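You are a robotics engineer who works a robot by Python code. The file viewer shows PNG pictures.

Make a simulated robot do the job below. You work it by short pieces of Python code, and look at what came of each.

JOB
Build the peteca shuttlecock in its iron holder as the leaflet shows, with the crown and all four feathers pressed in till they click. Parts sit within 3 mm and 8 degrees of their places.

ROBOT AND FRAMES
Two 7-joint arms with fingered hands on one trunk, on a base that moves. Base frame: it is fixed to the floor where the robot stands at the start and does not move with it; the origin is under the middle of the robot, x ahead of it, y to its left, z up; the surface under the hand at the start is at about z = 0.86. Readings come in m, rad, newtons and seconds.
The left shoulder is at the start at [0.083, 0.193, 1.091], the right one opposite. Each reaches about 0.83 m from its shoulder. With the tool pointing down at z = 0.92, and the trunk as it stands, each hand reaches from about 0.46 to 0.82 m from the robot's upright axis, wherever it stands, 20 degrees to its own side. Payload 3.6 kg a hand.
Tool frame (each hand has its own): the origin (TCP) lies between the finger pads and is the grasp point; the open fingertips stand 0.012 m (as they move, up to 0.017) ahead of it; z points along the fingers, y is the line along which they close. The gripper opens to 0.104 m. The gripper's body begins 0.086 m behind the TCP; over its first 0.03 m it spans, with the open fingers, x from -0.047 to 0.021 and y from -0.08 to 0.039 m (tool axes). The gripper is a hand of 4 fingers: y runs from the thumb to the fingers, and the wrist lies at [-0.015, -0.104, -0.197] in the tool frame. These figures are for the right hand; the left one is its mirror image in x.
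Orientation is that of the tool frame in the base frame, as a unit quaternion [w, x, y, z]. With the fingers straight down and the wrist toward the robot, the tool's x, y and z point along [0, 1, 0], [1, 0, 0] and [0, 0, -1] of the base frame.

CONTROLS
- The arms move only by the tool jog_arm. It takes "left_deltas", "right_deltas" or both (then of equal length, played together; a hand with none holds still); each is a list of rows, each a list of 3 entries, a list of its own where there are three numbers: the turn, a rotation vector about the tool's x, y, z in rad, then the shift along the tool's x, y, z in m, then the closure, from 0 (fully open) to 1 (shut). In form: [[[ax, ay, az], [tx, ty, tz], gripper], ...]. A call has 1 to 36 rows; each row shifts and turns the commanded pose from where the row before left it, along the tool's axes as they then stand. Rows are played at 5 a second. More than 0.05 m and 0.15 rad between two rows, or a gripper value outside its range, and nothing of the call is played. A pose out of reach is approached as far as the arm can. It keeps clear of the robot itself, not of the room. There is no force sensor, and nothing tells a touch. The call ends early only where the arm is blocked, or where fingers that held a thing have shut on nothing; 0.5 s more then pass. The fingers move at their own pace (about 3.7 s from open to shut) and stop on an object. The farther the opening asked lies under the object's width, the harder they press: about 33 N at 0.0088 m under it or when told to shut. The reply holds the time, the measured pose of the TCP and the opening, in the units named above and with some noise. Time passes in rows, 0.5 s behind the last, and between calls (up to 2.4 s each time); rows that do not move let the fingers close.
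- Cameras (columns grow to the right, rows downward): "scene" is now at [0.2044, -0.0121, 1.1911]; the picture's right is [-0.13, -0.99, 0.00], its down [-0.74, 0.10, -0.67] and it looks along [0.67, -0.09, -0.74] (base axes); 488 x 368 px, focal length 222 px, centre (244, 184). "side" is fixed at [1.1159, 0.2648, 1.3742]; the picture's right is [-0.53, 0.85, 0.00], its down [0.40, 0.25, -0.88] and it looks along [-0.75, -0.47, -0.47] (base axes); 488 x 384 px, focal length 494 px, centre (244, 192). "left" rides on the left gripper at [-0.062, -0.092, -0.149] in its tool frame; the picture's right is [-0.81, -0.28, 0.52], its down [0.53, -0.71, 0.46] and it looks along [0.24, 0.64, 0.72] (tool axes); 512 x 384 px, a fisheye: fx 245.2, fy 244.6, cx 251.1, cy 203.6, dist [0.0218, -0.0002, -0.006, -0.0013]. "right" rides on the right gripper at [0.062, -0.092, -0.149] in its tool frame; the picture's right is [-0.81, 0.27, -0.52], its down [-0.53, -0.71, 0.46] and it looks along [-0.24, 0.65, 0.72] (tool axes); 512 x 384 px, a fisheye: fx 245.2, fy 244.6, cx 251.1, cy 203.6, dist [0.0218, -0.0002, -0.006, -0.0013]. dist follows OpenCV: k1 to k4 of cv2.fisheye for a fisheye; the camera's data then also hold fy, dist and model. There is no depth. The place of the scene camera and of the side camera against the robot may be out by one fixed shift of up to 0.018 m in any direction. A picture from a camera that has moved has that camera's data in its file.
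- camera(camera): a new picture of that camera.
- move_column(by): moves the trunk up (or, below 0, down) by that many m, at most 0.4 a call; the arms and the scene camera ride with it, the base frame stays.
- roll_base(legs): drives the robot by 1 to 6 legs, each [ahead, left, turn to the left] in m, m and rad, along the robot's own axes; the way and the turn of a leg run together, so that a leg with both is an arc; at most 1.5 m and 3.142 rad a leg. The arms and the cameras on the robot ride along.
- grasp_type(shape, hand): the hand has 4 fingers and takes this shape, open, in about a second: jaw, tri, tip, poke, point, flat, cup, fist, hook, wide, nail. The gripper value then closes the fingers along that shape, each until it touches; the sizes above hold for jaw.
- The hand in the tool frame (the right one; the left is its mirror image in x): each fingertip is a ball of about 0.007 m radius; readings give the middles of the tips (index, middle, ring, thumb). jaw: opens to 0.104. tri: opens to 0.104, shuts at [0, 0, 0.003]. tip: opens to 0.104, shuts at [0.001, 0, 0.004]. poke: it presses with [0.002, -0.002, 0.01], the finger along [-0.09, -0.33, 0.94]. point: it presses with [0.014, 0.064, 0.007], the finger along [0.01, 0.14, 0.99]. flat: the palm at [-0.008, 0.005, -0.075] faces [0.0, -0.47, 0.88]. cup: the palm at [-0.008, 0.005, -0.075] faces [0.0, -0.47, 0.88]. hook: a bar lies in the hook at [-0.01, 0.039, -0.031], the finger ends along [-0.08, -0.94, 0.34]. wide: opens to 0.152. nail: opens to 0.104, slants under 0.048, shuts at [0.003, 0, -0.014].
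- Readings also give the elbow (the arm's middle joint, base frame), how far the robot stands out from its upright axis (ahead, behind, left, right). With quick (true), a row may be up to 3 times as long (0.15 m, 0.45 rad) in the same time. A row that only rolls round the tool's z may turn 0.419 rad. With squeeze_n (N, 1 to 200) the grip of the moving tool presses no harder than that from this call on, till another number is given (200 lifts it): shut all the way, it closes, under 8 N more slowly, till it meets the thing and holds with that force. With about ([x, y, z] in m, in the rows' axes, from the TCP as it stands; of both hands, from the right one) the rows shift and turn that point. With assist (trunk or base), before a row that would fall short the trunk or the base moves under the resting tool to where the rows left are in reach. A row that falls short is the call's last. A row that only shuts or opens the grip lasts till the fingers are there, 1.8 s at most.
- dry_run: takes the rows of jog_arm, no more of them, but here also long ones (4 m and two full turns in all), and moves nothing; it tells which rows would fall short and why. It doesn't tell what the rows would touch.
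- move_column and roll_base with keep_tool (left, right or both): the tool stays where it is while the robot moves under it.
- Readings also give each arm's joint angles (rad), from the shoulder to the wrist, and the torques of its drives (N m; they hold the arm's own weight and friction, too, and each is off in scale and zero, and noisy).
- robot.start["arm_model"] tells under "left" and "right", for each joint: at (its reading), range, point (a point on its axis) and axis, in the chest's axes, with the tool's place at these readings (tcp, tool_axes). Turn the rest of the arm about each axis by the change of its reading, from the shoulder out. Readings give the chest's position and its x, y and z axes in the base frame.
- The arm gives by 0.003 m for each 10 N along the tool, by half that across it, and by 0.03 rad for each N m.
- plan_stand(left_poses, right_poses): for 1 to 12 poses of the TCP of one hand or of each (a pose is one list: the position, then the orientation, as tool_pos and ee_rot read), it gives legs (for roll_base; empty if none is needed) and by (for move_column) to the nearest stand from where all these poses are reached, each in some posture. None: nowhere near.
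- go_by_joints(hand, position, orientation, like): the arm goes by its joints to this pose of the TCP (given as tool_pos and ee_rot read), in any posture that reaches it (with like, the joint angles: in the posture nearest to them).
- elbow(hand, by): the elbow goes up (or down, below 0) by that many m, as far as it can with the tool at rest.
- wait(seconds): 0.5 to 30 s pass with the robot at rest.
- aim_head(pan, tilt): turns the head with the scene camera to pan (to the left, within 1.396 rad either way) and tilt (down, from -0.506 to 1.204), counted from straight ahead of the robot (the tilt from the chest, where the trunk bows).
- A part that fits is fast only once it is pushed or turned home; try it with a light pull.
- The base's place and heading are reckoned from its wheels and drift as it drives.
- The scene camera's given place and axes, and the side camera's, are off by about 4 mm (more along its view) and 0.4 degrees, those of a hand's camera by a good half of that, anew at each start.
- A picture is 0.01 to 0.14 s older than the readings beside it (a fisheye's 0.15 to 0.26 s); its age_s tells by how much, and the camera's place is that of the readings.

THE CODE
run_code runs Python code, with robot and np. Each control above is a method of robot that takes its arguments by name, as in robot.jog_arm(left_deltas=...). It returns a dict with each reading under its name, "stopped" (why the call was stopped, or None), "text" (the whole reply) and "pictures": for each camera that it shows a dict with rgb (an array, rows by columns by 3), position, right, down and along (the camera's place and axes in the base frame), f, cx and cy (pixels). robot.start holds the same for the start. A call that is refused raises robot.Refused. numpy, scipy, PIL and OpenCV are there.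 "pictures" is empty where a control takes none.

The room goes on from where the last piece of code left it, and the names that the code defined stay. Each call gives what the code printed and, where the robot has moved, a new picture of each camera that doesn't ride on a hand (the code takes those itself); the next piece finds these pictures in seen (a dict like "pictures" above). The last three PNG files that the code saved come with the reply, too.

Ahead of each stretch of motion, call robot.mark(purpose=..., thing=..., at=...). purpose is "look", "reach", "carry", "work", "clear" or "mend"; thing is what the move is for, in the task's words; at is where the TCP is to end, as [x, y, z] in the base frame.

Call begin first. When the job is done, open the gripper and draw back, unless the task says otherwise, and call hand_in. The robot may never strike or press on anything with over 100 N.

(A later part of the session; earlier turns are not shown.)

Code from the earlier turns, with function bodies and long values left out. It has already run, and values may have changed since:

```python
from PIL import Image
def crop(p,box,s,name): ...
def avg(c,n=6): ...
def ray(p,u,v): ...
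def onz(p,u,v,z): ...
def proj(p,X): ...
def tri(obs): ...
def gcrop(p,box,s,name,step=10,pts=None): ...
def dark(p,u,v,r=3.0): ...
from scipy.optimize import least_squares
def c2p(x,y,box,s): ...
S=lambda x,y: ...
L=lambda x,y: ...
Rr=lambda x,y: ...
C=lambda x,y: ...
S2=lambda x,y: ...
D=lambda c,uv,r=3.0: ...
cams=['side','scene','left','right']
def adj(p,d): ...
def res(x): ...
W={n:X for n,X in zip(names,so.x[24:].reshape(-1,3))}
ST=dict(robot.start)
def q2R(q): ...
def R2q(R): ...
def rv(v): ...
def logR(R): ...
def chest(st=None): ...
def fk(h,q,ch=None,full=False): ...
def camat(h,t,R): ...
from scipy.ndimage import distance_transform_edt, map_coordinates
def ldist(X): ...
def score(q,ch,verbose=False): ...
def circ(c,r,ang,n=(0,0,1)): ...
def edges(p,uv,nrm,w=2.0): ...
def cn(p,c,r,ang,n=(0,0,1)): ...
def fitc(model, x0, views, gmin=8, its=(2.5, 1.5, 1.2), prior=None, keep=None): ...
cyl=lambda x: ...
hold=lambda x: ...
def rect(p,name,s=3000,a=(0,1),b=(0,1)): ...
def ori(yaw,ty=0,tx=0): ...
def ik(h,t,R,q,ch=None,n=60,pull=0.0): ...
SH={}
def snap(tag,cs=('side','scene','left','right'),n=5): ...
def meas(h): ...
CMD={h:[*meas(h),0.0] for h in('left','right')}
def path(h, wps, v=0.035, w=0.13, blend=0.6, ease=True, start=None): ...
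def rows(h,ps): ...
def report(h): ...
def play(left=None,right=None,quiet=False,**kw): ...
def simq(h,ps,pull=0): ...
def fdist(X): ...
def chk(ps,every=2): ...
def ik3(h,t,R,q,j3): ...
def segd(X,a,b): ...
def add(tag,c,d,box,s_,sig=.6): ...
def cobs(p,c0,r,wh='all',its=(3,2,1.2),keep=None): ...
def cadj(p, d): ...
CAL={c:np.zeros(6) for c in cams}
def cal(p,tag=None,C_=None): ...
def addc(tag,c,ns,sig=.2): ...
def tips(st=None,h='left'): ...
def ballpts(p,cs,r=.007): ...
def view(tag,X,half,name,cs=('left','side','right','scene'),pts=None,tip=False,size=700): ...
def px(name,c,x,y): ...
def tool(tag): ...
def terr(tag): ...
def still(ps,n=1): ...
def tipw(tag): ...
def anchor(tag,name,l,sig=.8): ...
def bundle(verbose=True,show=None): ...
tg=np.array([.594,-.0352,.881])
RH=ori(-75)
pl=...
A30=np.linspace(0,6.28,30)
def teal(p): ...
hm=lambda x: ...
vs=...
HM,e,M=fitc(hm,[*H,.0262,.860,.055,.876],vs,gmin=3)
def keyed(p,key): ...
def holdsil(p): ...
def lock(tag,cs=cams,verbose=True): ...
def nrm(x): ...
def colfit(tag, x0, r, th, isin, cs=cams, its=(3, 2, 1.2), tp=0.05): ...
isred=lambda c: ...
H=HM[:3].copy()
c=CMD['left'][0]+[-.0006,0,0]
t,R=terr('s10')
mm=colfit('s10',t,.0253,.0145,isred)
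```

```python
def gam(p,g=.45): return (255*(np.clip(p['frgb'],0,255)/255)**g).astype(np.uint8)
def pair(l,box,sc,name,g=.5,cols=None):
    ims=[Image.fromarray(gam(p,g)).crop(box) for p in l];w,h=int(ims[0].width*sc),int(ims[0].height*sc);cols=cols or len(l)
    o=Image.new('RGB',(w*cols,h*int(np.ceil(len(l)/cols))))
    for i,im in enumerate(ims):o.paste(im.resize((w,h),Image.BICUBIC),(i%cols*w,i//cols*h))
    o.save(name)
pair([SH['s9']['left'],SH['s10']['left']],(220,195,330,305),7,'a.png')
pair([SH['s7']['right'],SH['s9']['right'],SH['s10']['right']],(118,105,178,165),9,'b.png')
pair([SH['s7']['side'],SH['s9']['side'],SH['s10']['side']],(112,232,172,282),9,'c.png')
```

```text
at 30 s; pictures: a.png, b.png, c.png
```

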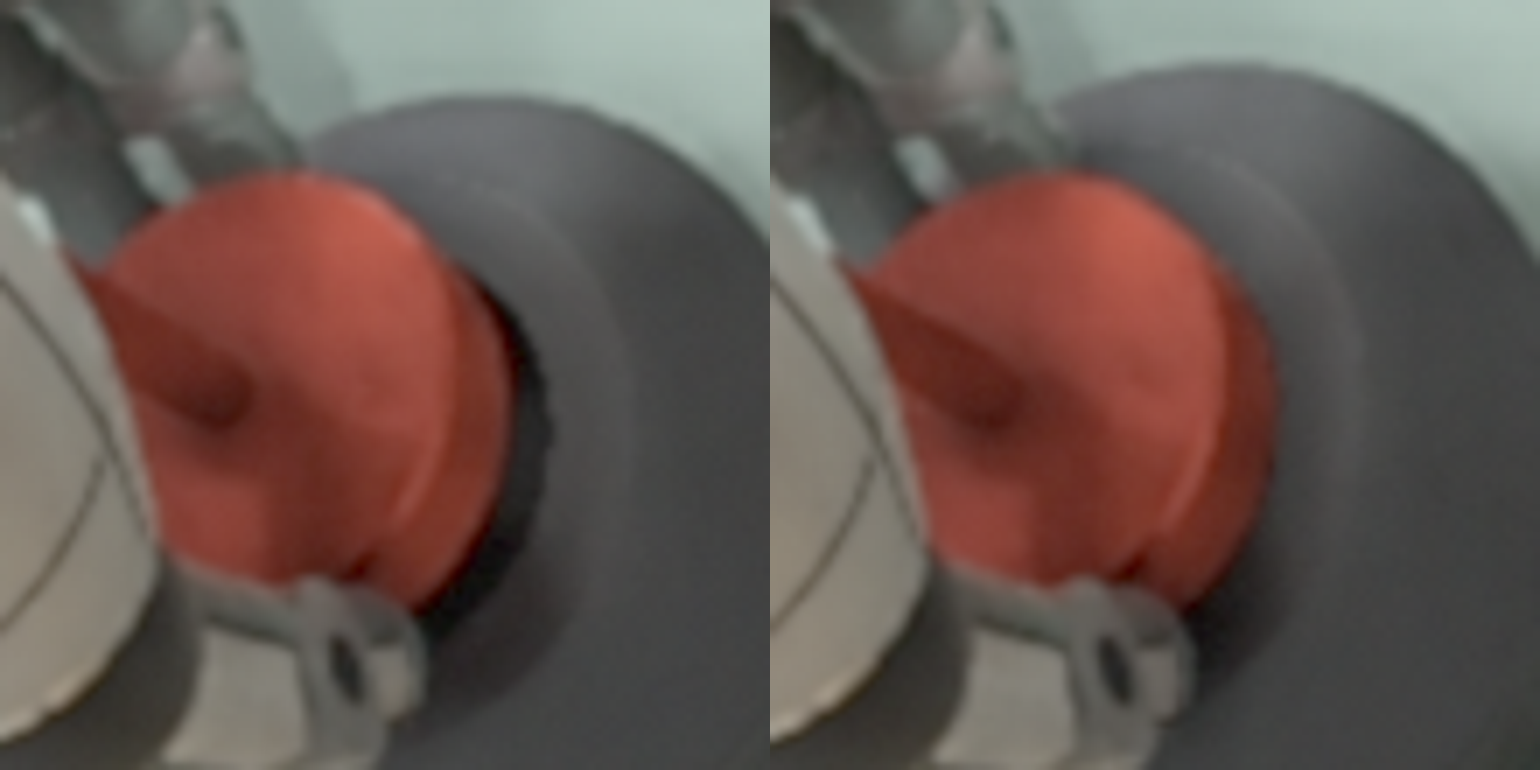

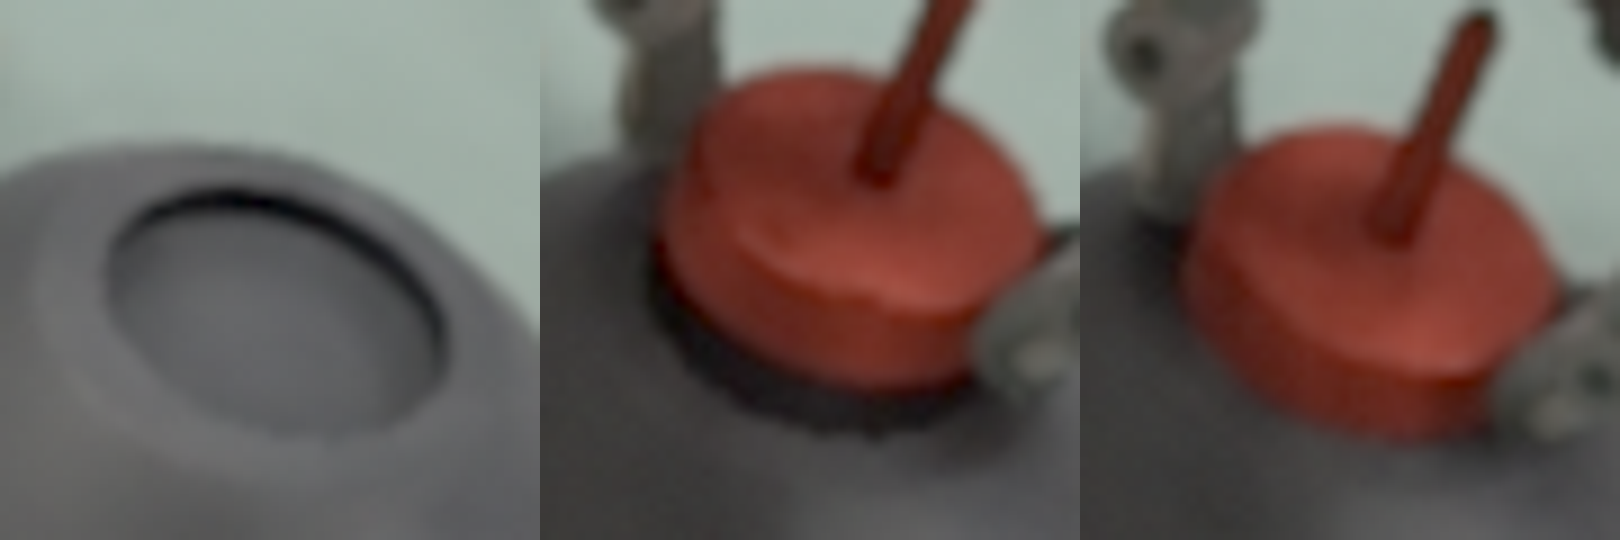

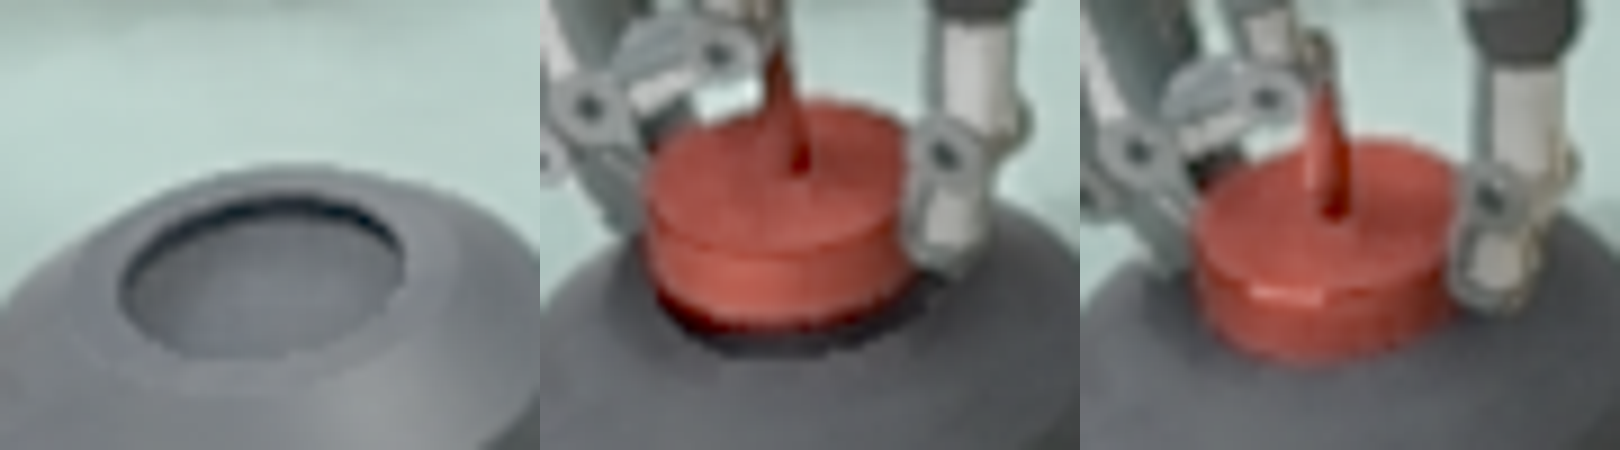

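```python
rect(cal(SH['s2']['right'],'s2'),'a.png',11000,a=(.42,.72),b=(0,.22));rect(cal(SH['s7']['side'],'s7'),'b.png',11000,a=(.42,.72),b=(0,.22))
o=Image.new('RGB',(2010,990));o.paste(Image.open('a.png'),(0,0));o.paste(Image.open('b.png'),(1005,0));o.resize((1608,792)).save('a.png')
def samp(p,X):
    uv=proj(p,X);return np.stack([map_coordinates(p['frgb'][...,k],[uv[:,1],uv[:,0]],order=3,mode='nearest') for k in range(3)],1)
for c in('side','right','scene'):
    p=cal(SH['s7'][c],'s7');d=p['position']-H;a0=np.arctan2(d[1],d[0])+np.pi
    print(c,[(dz,int(samp(p,circ(H+[0,0,dz/1000],.0262,a0+np.linspace(-.6,.6,30))).mean())) for dz in np.arange(4,-9,-1).tolist()])
    for tag in('s9','s10'):
        p=cal(SH[tag][c],tag);print('  near',tag,[(dz,int(samp(p,circ(H+[0,0,dz/1000],.0262,a0+np.pi+np.linspace(-.5,.5,30)))[:,0].mean())) for dz in np.arange(4,-5,-1).tolist()])
t,R,pts,axs=fk('left',ST['left_joint angles'],full=True);J=np.r_[np.cross(axs,t-pts).T,axs.T];print(J)
print(np.array(SH['s10']['st']['left_joint torques'])-SH['s9']['st']['left_joint torques'])
```

```text
side [(4, 72), (3, 74), (2, 65), (1, 47), (0, 28), (-1, 13), (-2, 7), (-3, 7), (-4, 12), (-5, 21), (-6, 31), (-7, 41), (-8, 45)]
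  near s9 [(4, 7), (3, 8), (2, 13), (1, 22), (0, 30), (-1, 32), (-2, 32), (-3, 32), (-4, 33)]
  near s10 [(4, 64), (3, 60), (2, 53), (1, 46), (0, 41), (-1, 36), (-2, 33), (-3, 32), (-4, 32)]
right [(4, 43), (3, 40), (2, 32), (1, 21), (0, 10), (-1, 3), (-2, 1), (-3, 3), (-4, 8), (-5, 15), (-6, 22), (-7, 26), (-8, 28)]
  near s9 [(4, 3), (3, 4), (2, 6), (1, 10), (0, 14), (-1, 17), (-2, 18), (-3, 18), (-4, 18)]
  near s10 [(4, 31), (3, 28), (2, 24), (1, 21), (0, 19), (-1, 17), (-2, 17), (-3, 17), (-4, 17)]
scene [(4, 70), (3, 64), (2, 53), (1, 40), (0, 27), (-1, 17), (-2, 12), (-3, 14), (-4, 22), (-5, 32), (-6, 43), (-7, 50), (-8, 55)]
  near s9 [(4, 6), (3, 8), (2, 11), (1, 15), (0, 20), (-1, 25), (-2, 28), (-3, 30), (-4, 30)]
  near s10 [(4, 27), (3, 26), (2, 26), (1, 27), (0, 28), (-1, 30), (-2, 30), (-3, 30), (-4, 30)]
[[ 0.2716  0.2454  0.0323 -0.3396 -0.0938  0.1975 -0.031 ]
 [ 0.0005  0.5541 -0.2793 -0.2379 -0.1434 -0.0858 -0.0207]
 [ 0.5587  0.0045  0.3188 -0.0809  0.0695  0.058   0.0089]
 [ 0.0018 -0.0185 -0.9907 -0.0324 -0.7429 -0.4641 -0.1567]
 [-1.      0.0001 -0.1354  0.363   0.6146 -0.7585  0.5786]
 [ 0.0001  0.9999 -0.0183 -0.9313  0.2654  0.4574  0.8004]]
[-4.47 -0.19 -1.29  0.39 -0.48 -0.3  -0.06]
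at 30 s; pictures: b.png, a.png
```

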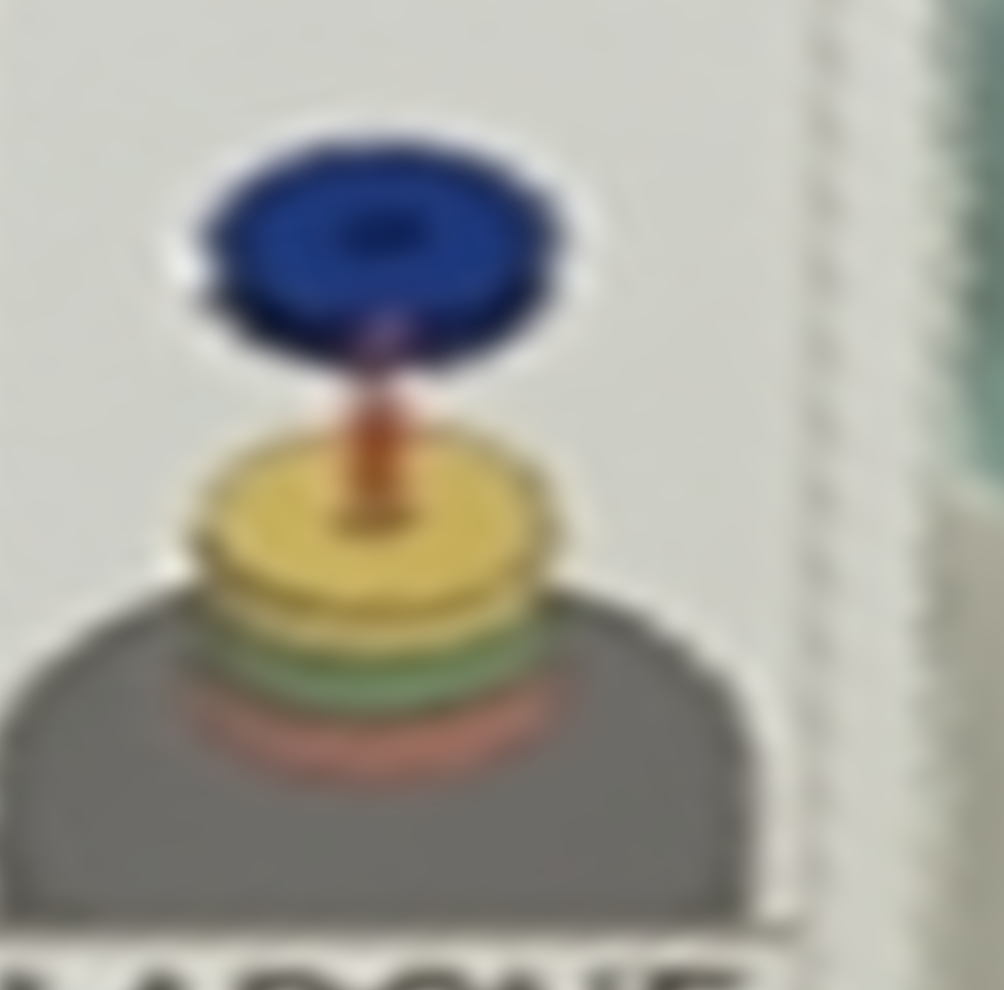

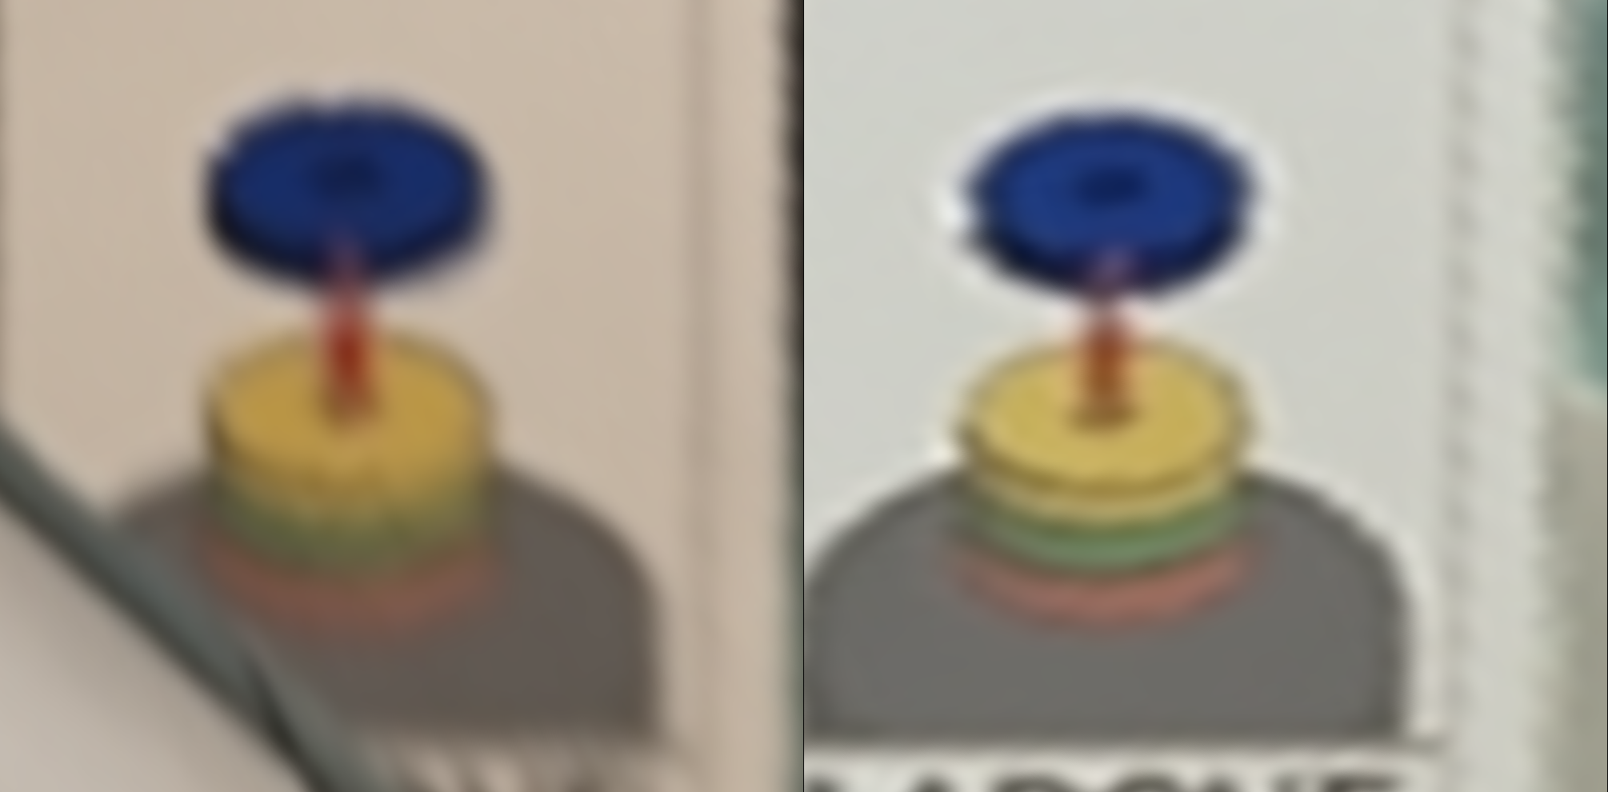

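```python
c=CMD['left'][0].copy();robot.mark(purpose="clear",thing="the red base",at=[c[0],c[1],.97])
c[2]=.9065
play(left=[(c,RH,.5),(c+[0,0,.002],RH,.42),(c+[0,0,.006],RH,.38)]+path('left',[(c+[0,0,.03],RH,.36,.012)],start=(c+[0,0,.006],RH,.38),blend=0))
s=snap('s11');t,R=terr('s11');lock('s11')
mm=colfit('s11',H+[0,0,.011],.0253,.0095,isred,cs=('side','right','scene'))
view('s11',H+[0,0,.015],.06,'a.png',tip=True,pts=np.concatenate([circ(c_,r,A30,n) for c_,r,n in mm[:1]]+[np.array([mm[0][0]+mm[0][2]*d for d in(0,.01,.02,.03,.04)])]))
```

```text
left t 31.7 pos [ 0.6246 -0.238   0.9372] err mm [-2.4  0.7  0.7] rot err deg [ 0.26 -0.2  -0.05] w 0.0647 elbow [0.3799, 0.0266, 1.195] 
   q [2.121, 0.157, -1.929, 0.916, 2.309, -0.846, -0.82] tau [28.29, 0.52, 6.72, -2.97, 0.58, 0.31, -0.14] 
   tips [[-0.0086, 0.0393, 0.0038], [0.0083, 0.0399, 0.0038], [0.025, -0.0069, -0.0564], [0.0003, -0.0411, 0.0027]]
s11 tool [ 0.6259 -0.2383  0.9372] err mm [-1.1  0.3  0.7] rot [0.24 0.01 0.07]
lock side [ 0.18 -0.02] 69 0.07; lock scene [-0.03 -0.5 ] 69 0.06; lock left [0.97 0.86] 43 0.21; lock right [-0.29 -1.73] 63 0.16; 
top [ 0.6303 -0.239   0.9038] bottom [ 0.6293 -0.2389  0.8943] tilt deg [ 5.6 -0.3] dr -1.34 res 0.33 [('side', 0, 28), ('side', 1, 21), ('right', 0, 29), ('right', 1, 11), ('scene', 0, 30), ('scene', 1, 29)]
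at 32 s; pictures: scene, side, a.png
```

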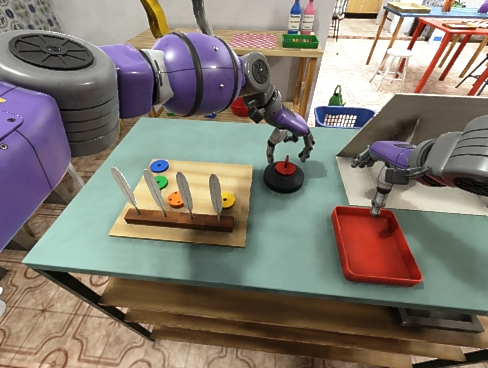

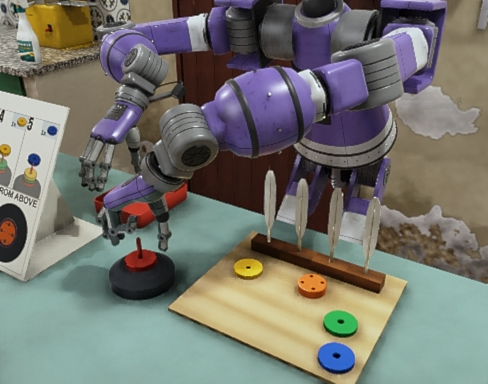

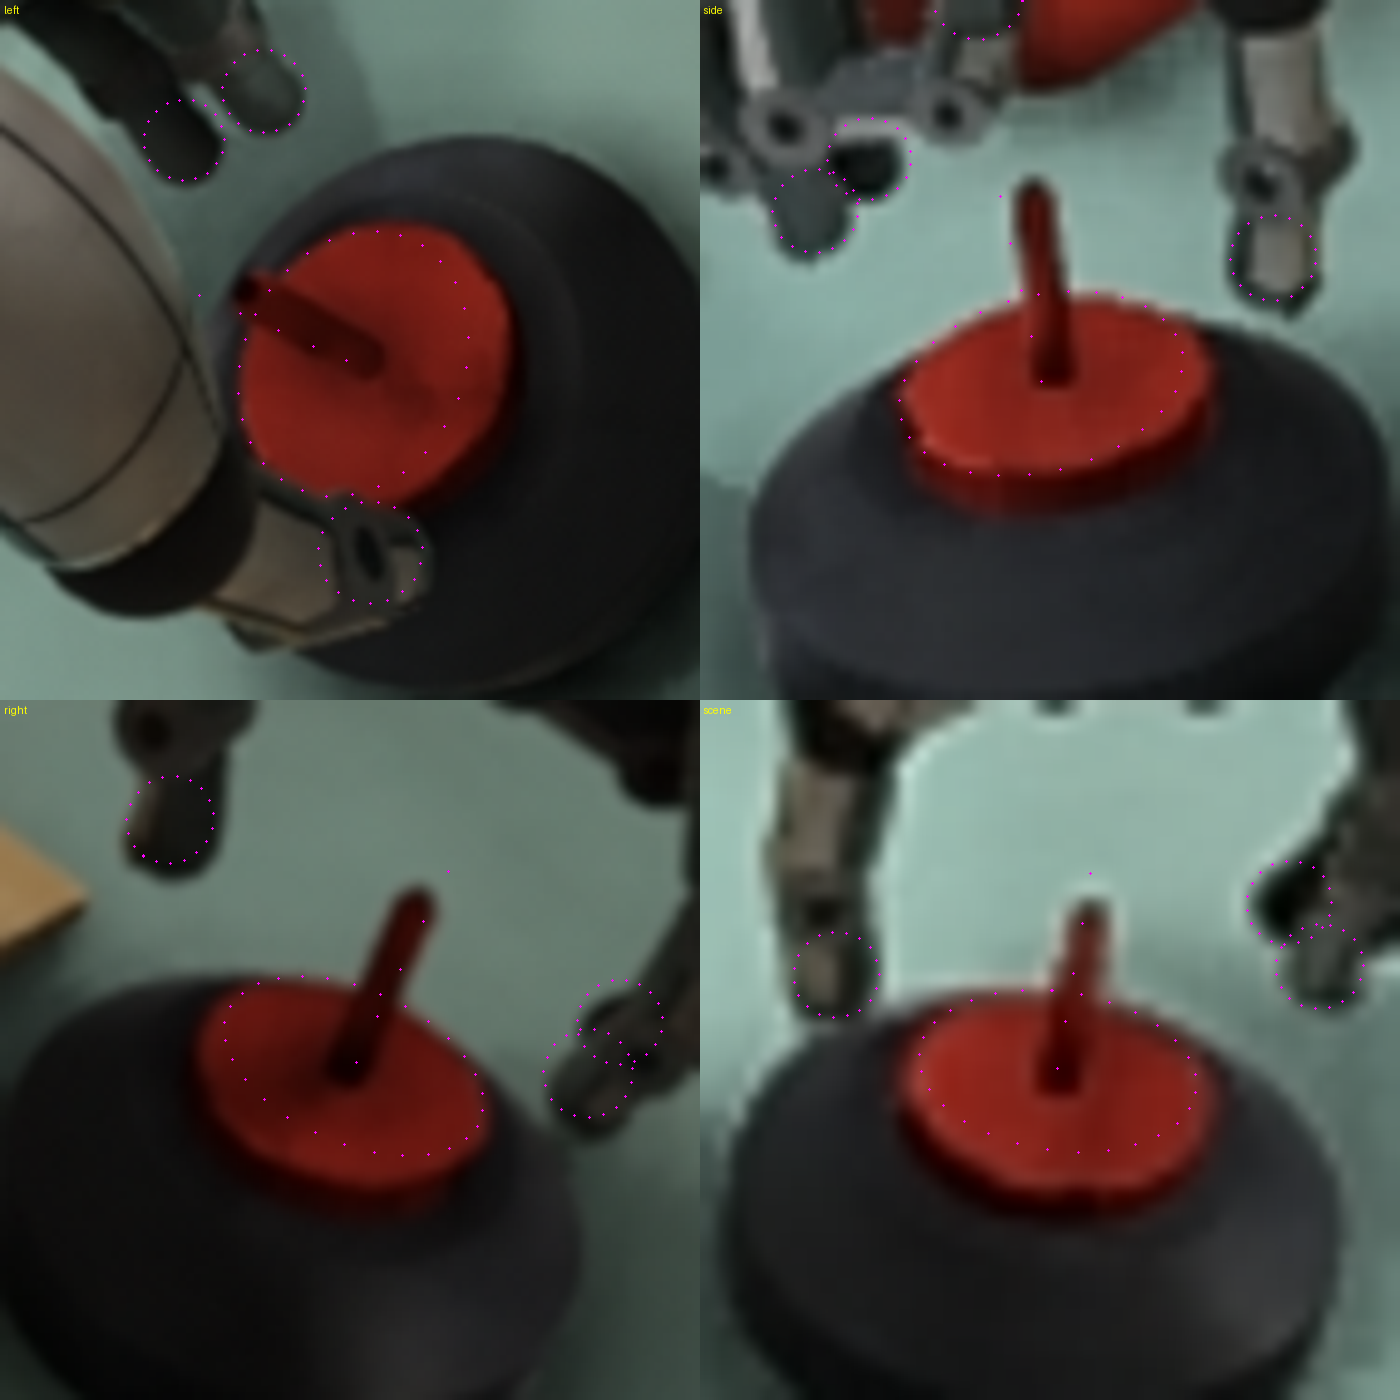

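```python
def topfit(tag,c0,r,cs=('side','right','scene','left'),its=(2.5,1.5,1.2),keep=None):
    vs=[cal(SH[tag][c],tag) for c in cs]
    x,e,M=fitc(lambda x:[(x[:3],x[5],'all',nrm(x[3:5]))],[*c0,0,0,r],vs,gmin=6,its=its,prior=lambda x:np.r_[x[3:5]/.1,(x[5]-r)/.001],keep=keep)
    print('top',x[:3],'tilt',np.degrees(x[3:5]).round(1),'r',x[5].round(4),'res',round(e,2));return x
x=topfit('s11',H+[0,0,.0105],.0255)
def rodobs(p,a,b,n=12,hw=.0033,w=1.6):
    # centre of a rod from its two edges
    X=np.linspace(a,b,n);uv=proj(p,X);d=proj(p,X+(np.array(b)-a)*.01)-uv;d/=np.linalg.norm(d,axis=1)[:,None];nr=np.stack([d[:,1],-d[:,0]],1)
    h=hw*p['f']/np.linalg.norm(X-p['position'],axis=1)[:,None]
    e1,g1,o1=edges(p,uv+h*nr,nr,w);e2,g2,o2=edges(p,uv-h*nr,nr,w);ok=o1&o2&(g1>4)&(g2>4)
    wd=((e1-e2)*nr).sum(1)/h[:,0]*hw;ok&=(wd>1.2*hw)&(wd<3*hw)
    return np.linspace(0,1,n)[ok],((e1+e2)/2)[ok],nr[ok],wd[ok]
def rodfit(tag,a,b,cs=('side','right','scene'),hw=.0033,its=(2,1.3,1.3),tp=.1):
    a=np.array(a,float);b=np.array(b,float);d0=(b-a)[:2].copy()
    for w in its:
        M=[(p,*rodobs(p,a,b,16,hw,w)) for p in[cal(SH[tag][c],tag) for c in cs]]
        def f(x):
            A=np.r_[x[:2],a[2]];B=np.r_[x[2:],b[2]]
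            return np.concatenate([((proj(p,A+u[:,None]*(B-A))-e)*nr).sum(1) for p,u,e,nr,wd in M if len(u)]+[(x[2:]-x[:2]-d0)/abs(b[2]-a[2])/tp*.3])
        o=least_squares(f,np.r_[a[:2],b[:2]],loss='soft_l1',f_scale=.2,x_scale=.001);a[:2]=o.x[:2];b[:2]=o.x[2:]
    print('rod',a,b,'tilt',np.degrees((b-a)[:2]/(b-a)[2]).round(1),[(p['cam'],len(u),np.round(np.median(wd)*1000,1),np.round(np.median(((proj(p,a+u[:,None]*(b-a))-e)*nr).sum(1)),2)) for p,u,e,nr,wd in M if len(u)])
    return a,b
a,b=rodfit('s11',x[:3]+[0,0,.005],x[:3]+[0,0,.036],cs=cams)
print(tri([(cal(SH['s11'][c],'s11'),*px('a.png',c,*xy)) for c,xy in dict(left=(246,291),side=(1032,184),right=(419,892),scene=(1091,904)).items()]))
pair([SH['s11']['left']],(225,225,300,285),12,'b.png',.6)
```

```text
top [ 0.6274 -0.2391  0.9018] tilt [-0.5 -0.3] r 0.0259 res 0.21
rod [ 0.6271 -0.239   0.9068] [ 0.6276 -0.2391  0.9378] tilt [ 0.9 -0. ] [('side', 16, np.float64(7.4), np.float64(0.23)), ('scene', 15, np.float64(7.9), np.float64(0.11)), ('left', 14, np.float64(7.7), np.float64(-0.04)), ('right', 16, np.float64(7.2), np.float64(0.11))]
(array([ 0.6271, -0.2389,  0.9422]), [array([-0.4, -0.6]), array([-0.,  0.]), array([ 0.1, -0.2]), array([-0.1,  0.1])])
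at 32 s; pictures: b.png
```

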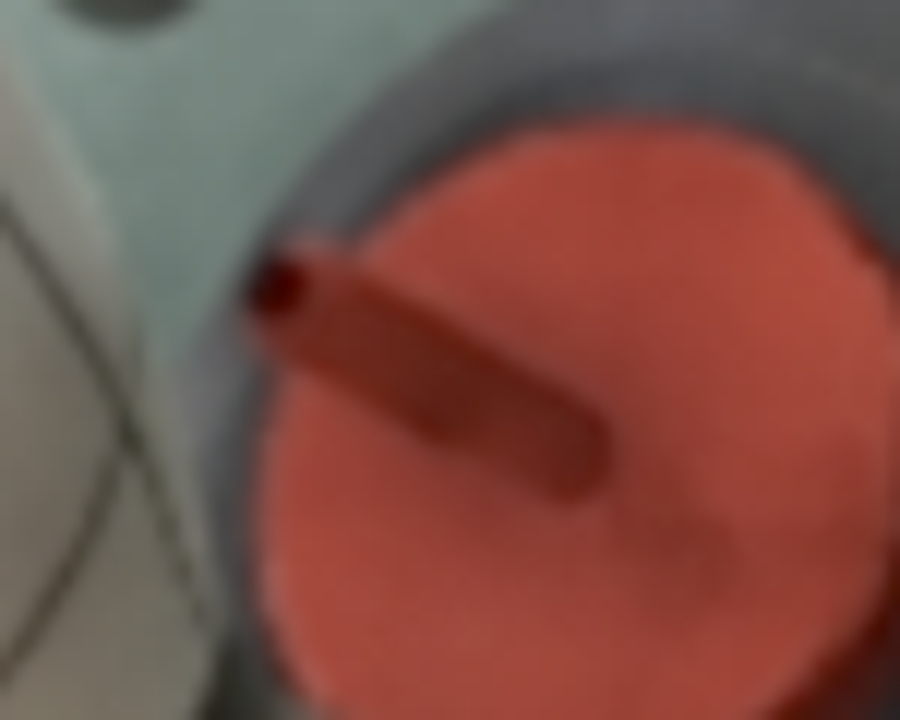

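```python
PIN=np.array([.6273,-.2390,.9422]);ZR=.9020
g=W['green'];tg=np.array([g[0],g[1],.8785]);Rg=ori(-82,0,1.2);c=CMD['left'][0]
robot.mark(purpose="reach",thing="the green disc",at=tg.tolist())
pl=path('left',[(c+[0,0,.04],None,None,.02),(tg+[.005,-.03,.075],Rg,.34,.042),(tg+[0,0,.015],None,.34,.025),(tg,None,.34,.008)]);chk(pl,3)
play(left=still(pl,1))
s=snap('g1');t,R=terr('g1')
x=topfit('g1',g,.025,cs=('left',))
view('g1',g+[0,0,.005],.06,'a.png',cs=('left','side','scene'),tip=True,pts=circ(g,.025,A30))
```

```text
0 [ 0.627  -0.2387  0.941 ] 0.36 [ 2.12  0.15 -1.92  0.9   2.31 -0.86 -0.83] 0.0 feath: hand 0.149 cam 0.127 arm 0.139 leaf 0.097
3 [ 0.6194 -0.1994  0.9733] 0.36 [ 2.2   0.28 -1.92  1.04  2.32 -0.89 -0.82] 0.0 feath: hand 0.135 cam 0.126 arm 0.164 leaf 0.130
6 [ 0.5957 -0.0771  0.9641] 0.35 [ 2.21  0.6  -1.92  1.24  2.32 -0.96 -1.  ] 0.0 feath: hand 0.109 cam 0.106 arm 0.154 leaf 0.255
9 [0.5725 0.0432 0.9531] 0.34 [ 2.19  0.83 -1.91  1.23  2.34 -1.12 -1.25] 0.0 feath: hand 0.089 cam 0.087 arm 0.154 leaf 0.375
12 [0.5643 0.0889 0.8984] 0.34 [ 2.07  0.88 -1.9   1.15  2.36 -1.12 -1.43] 0.0 feath: hand 0.096 cam 0.079 arm 0.136 leaf 0.426
15 [0.5638 0.0921 0.8785] 0.34 [ 2.02  0.87 -1.9   1.12  2.37 -1.1  -1.47] 0.0 feath: hand 0.097 cam 0.080 arm 0.128 leaf 0.431
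16 every row is in reach
left t 35.2 pos [0.5641 0.0912 0.8807] err mm [ 0.3 -0.9  2.2] rot err deg [-0.02 -0.43  0.03] w 0.0665 elbow [0.2897, 0.2252, 1.1654] 
   q [2.03, 0.866, -1.911, 1.119, 2.382, -1.093, -1.471] tau [20.58, 0.28, 6.52, -1.92, 0.24, -0.05, -0.2] 
   tips [[-0.008, 0.0414, 0.0038], [0.0074, 0.0417, 0.003], [0.0248, -0.0076, -0.0549], [-0.0005, -0.0426, 0.0034]]
g1 tool [0.5642 0.0907 0.8799] err mm [ 0.4 -1.3  1.4] rot [-0.11 -0.29  0.09]
top [0.5651 0.0896 0.872 ] tilt [-1.   1.1] r 0.025 res 0.19
at 35 s; pictures: scene, side, a.png
```

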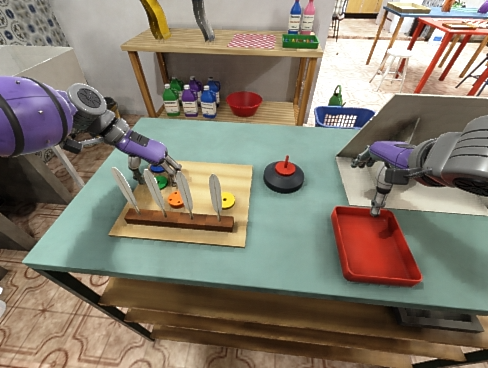

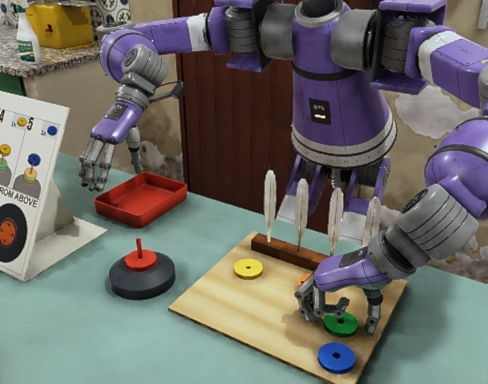

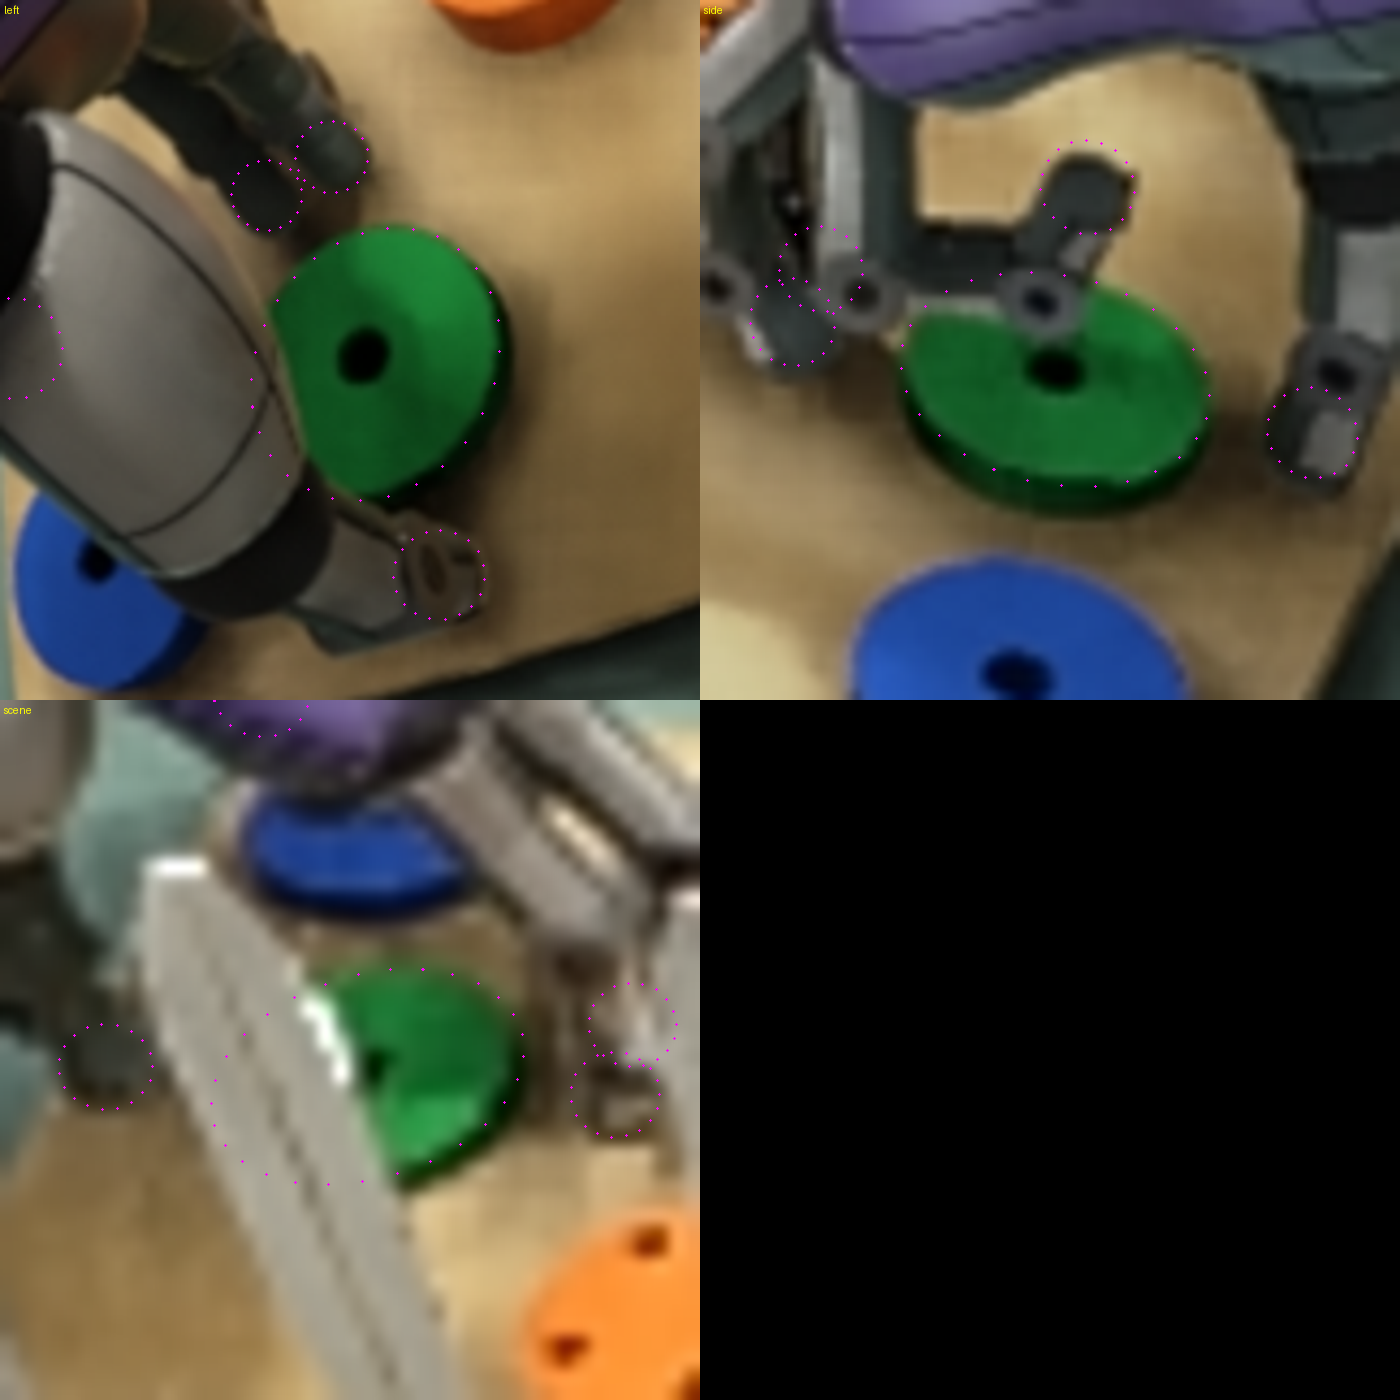

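```python
tg=tg+[0,0,.0006]
play(left=[(tg,Rg,.42),(tg,Rg,.47),(tg,Rg,1.0),(tg,Rg,1.0)],squeeze_n=12)
s=snap('g2');t,R=terr('g2')
x=topfit('g2',g,.0248,cs=('left','side'))
view('g2',g+[0,0,.005],.06,'a.png',cs=('left','side'),tip=True,pts=circ(g,.025,A30))
```

```text
left t 36.9 pos [0.5645 0.0909 0.8798] err mm [ 0.7 -1.2  0.7] rot err deg [-0.14 -0.33  0.14] w 0.0455 elbow [0.2894, 0.2287, 1.1666] 
   q [2.03, 0.866, -1.911, 1.117, 2.384, -1.094, -1.471] tau [21.4, 1.14, 5.79, -2.1, -0.22, -0.13, -0.21] 
   tips [[-0.009, 0.0333, 0.0034], [0.009, 0.0307, 0.0027], [0.025, -0.006, -0.0633], [-0.0008, -0.0254, 0.0027]]
g2 tool [0.5655 0.0916 0.8808] err mm [ 1.7 -0.5  1.7] rot [-0.13 -0.3   0.1 ]
top [0.5635 0.0893 0.8733] tilt [-3.6  0.4] r 0.0251 res 0.2
at 37 s; pictures: scene, side, a.png
```

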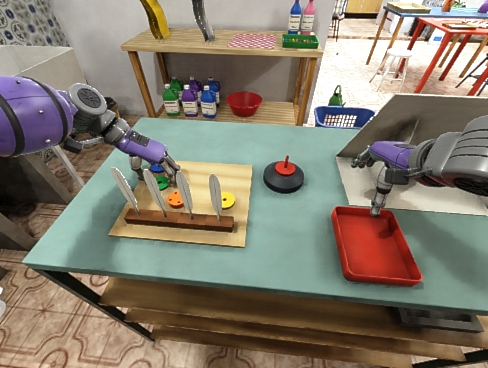

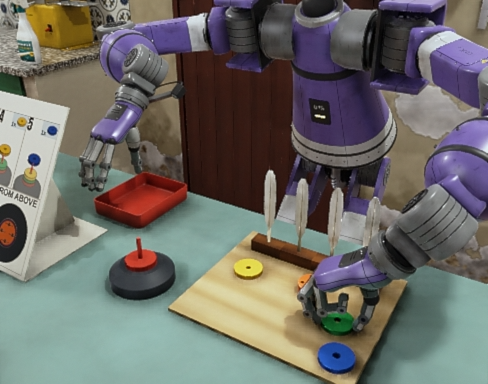

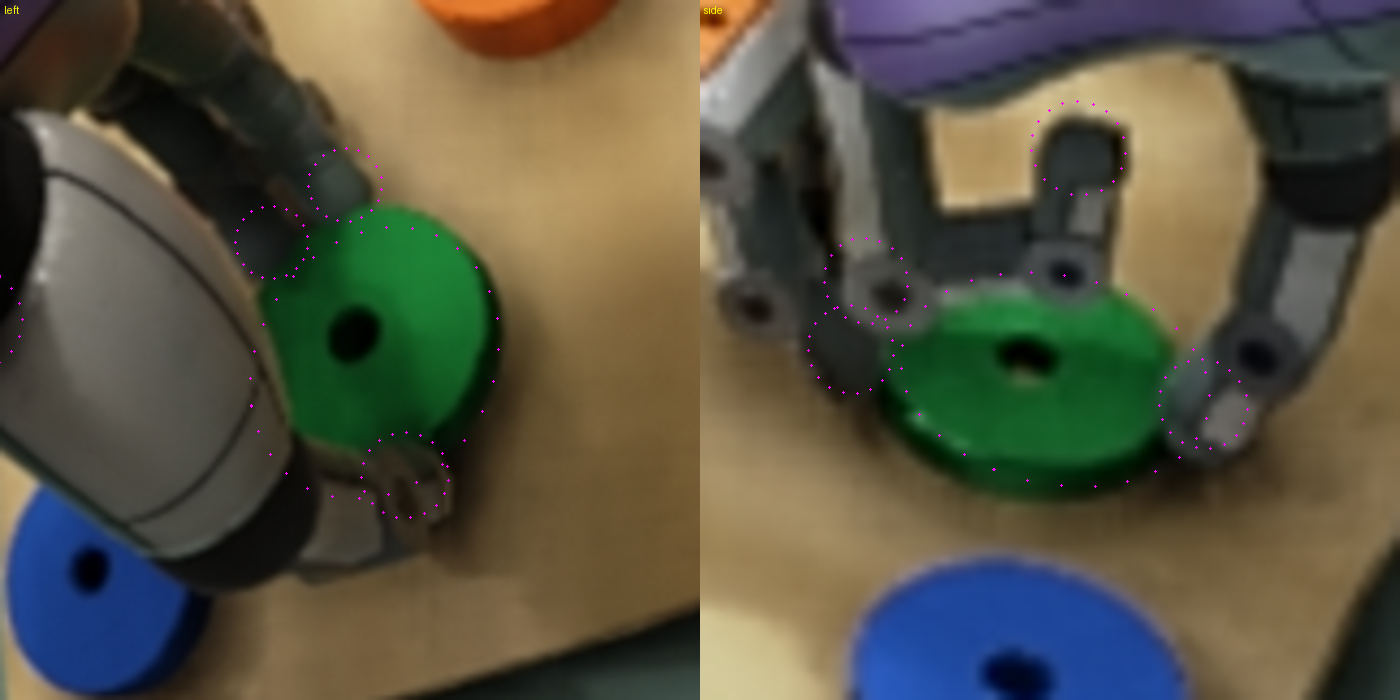

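```python
robot.mark(purpose="carry",thing="the green disc",at=[PIN[0],PIN[1],.916])
play(left=still(path('left',[(tg+[0,0,.008],None,None,.005),(tg+[0,0,.025],None,None,.01)],blend=.3),1))
s=snap('g3');t,R=terr('g3')
view('g3',t,.06,'a.png',cs=('left','side','scene'),tip=True)
```

```text
left t 38.3 pos [0.565  0.0936 0.9045] err mm [1.2 1.5 0.4] rot err deg [ 0.2  -0.3  -0.09] w 0.0447 elbow [0.2887, 0.2304, 1.181] 
   q [2.103, 0.88, -1.944, 1.145, 2.391, -1.121, -1.44] tau [24.02, -0.31, 7.16, -2.2, 0.9, -0.06, -0.19] 
   tips [[-0.0083, 0.0317, 0.0036], [0.0095, 0.0311, 0.0036], [0.025, -0.0043, -0.065], [-0.0008, -0.0254, 0.0027]]
g3 tool [0.5659 0.0929 0.9048] err mm [2.1 0.8 0.7] rot [ 0.1  -0.23  0.02]
at 38 s; pictures: scene, side, a.png
```

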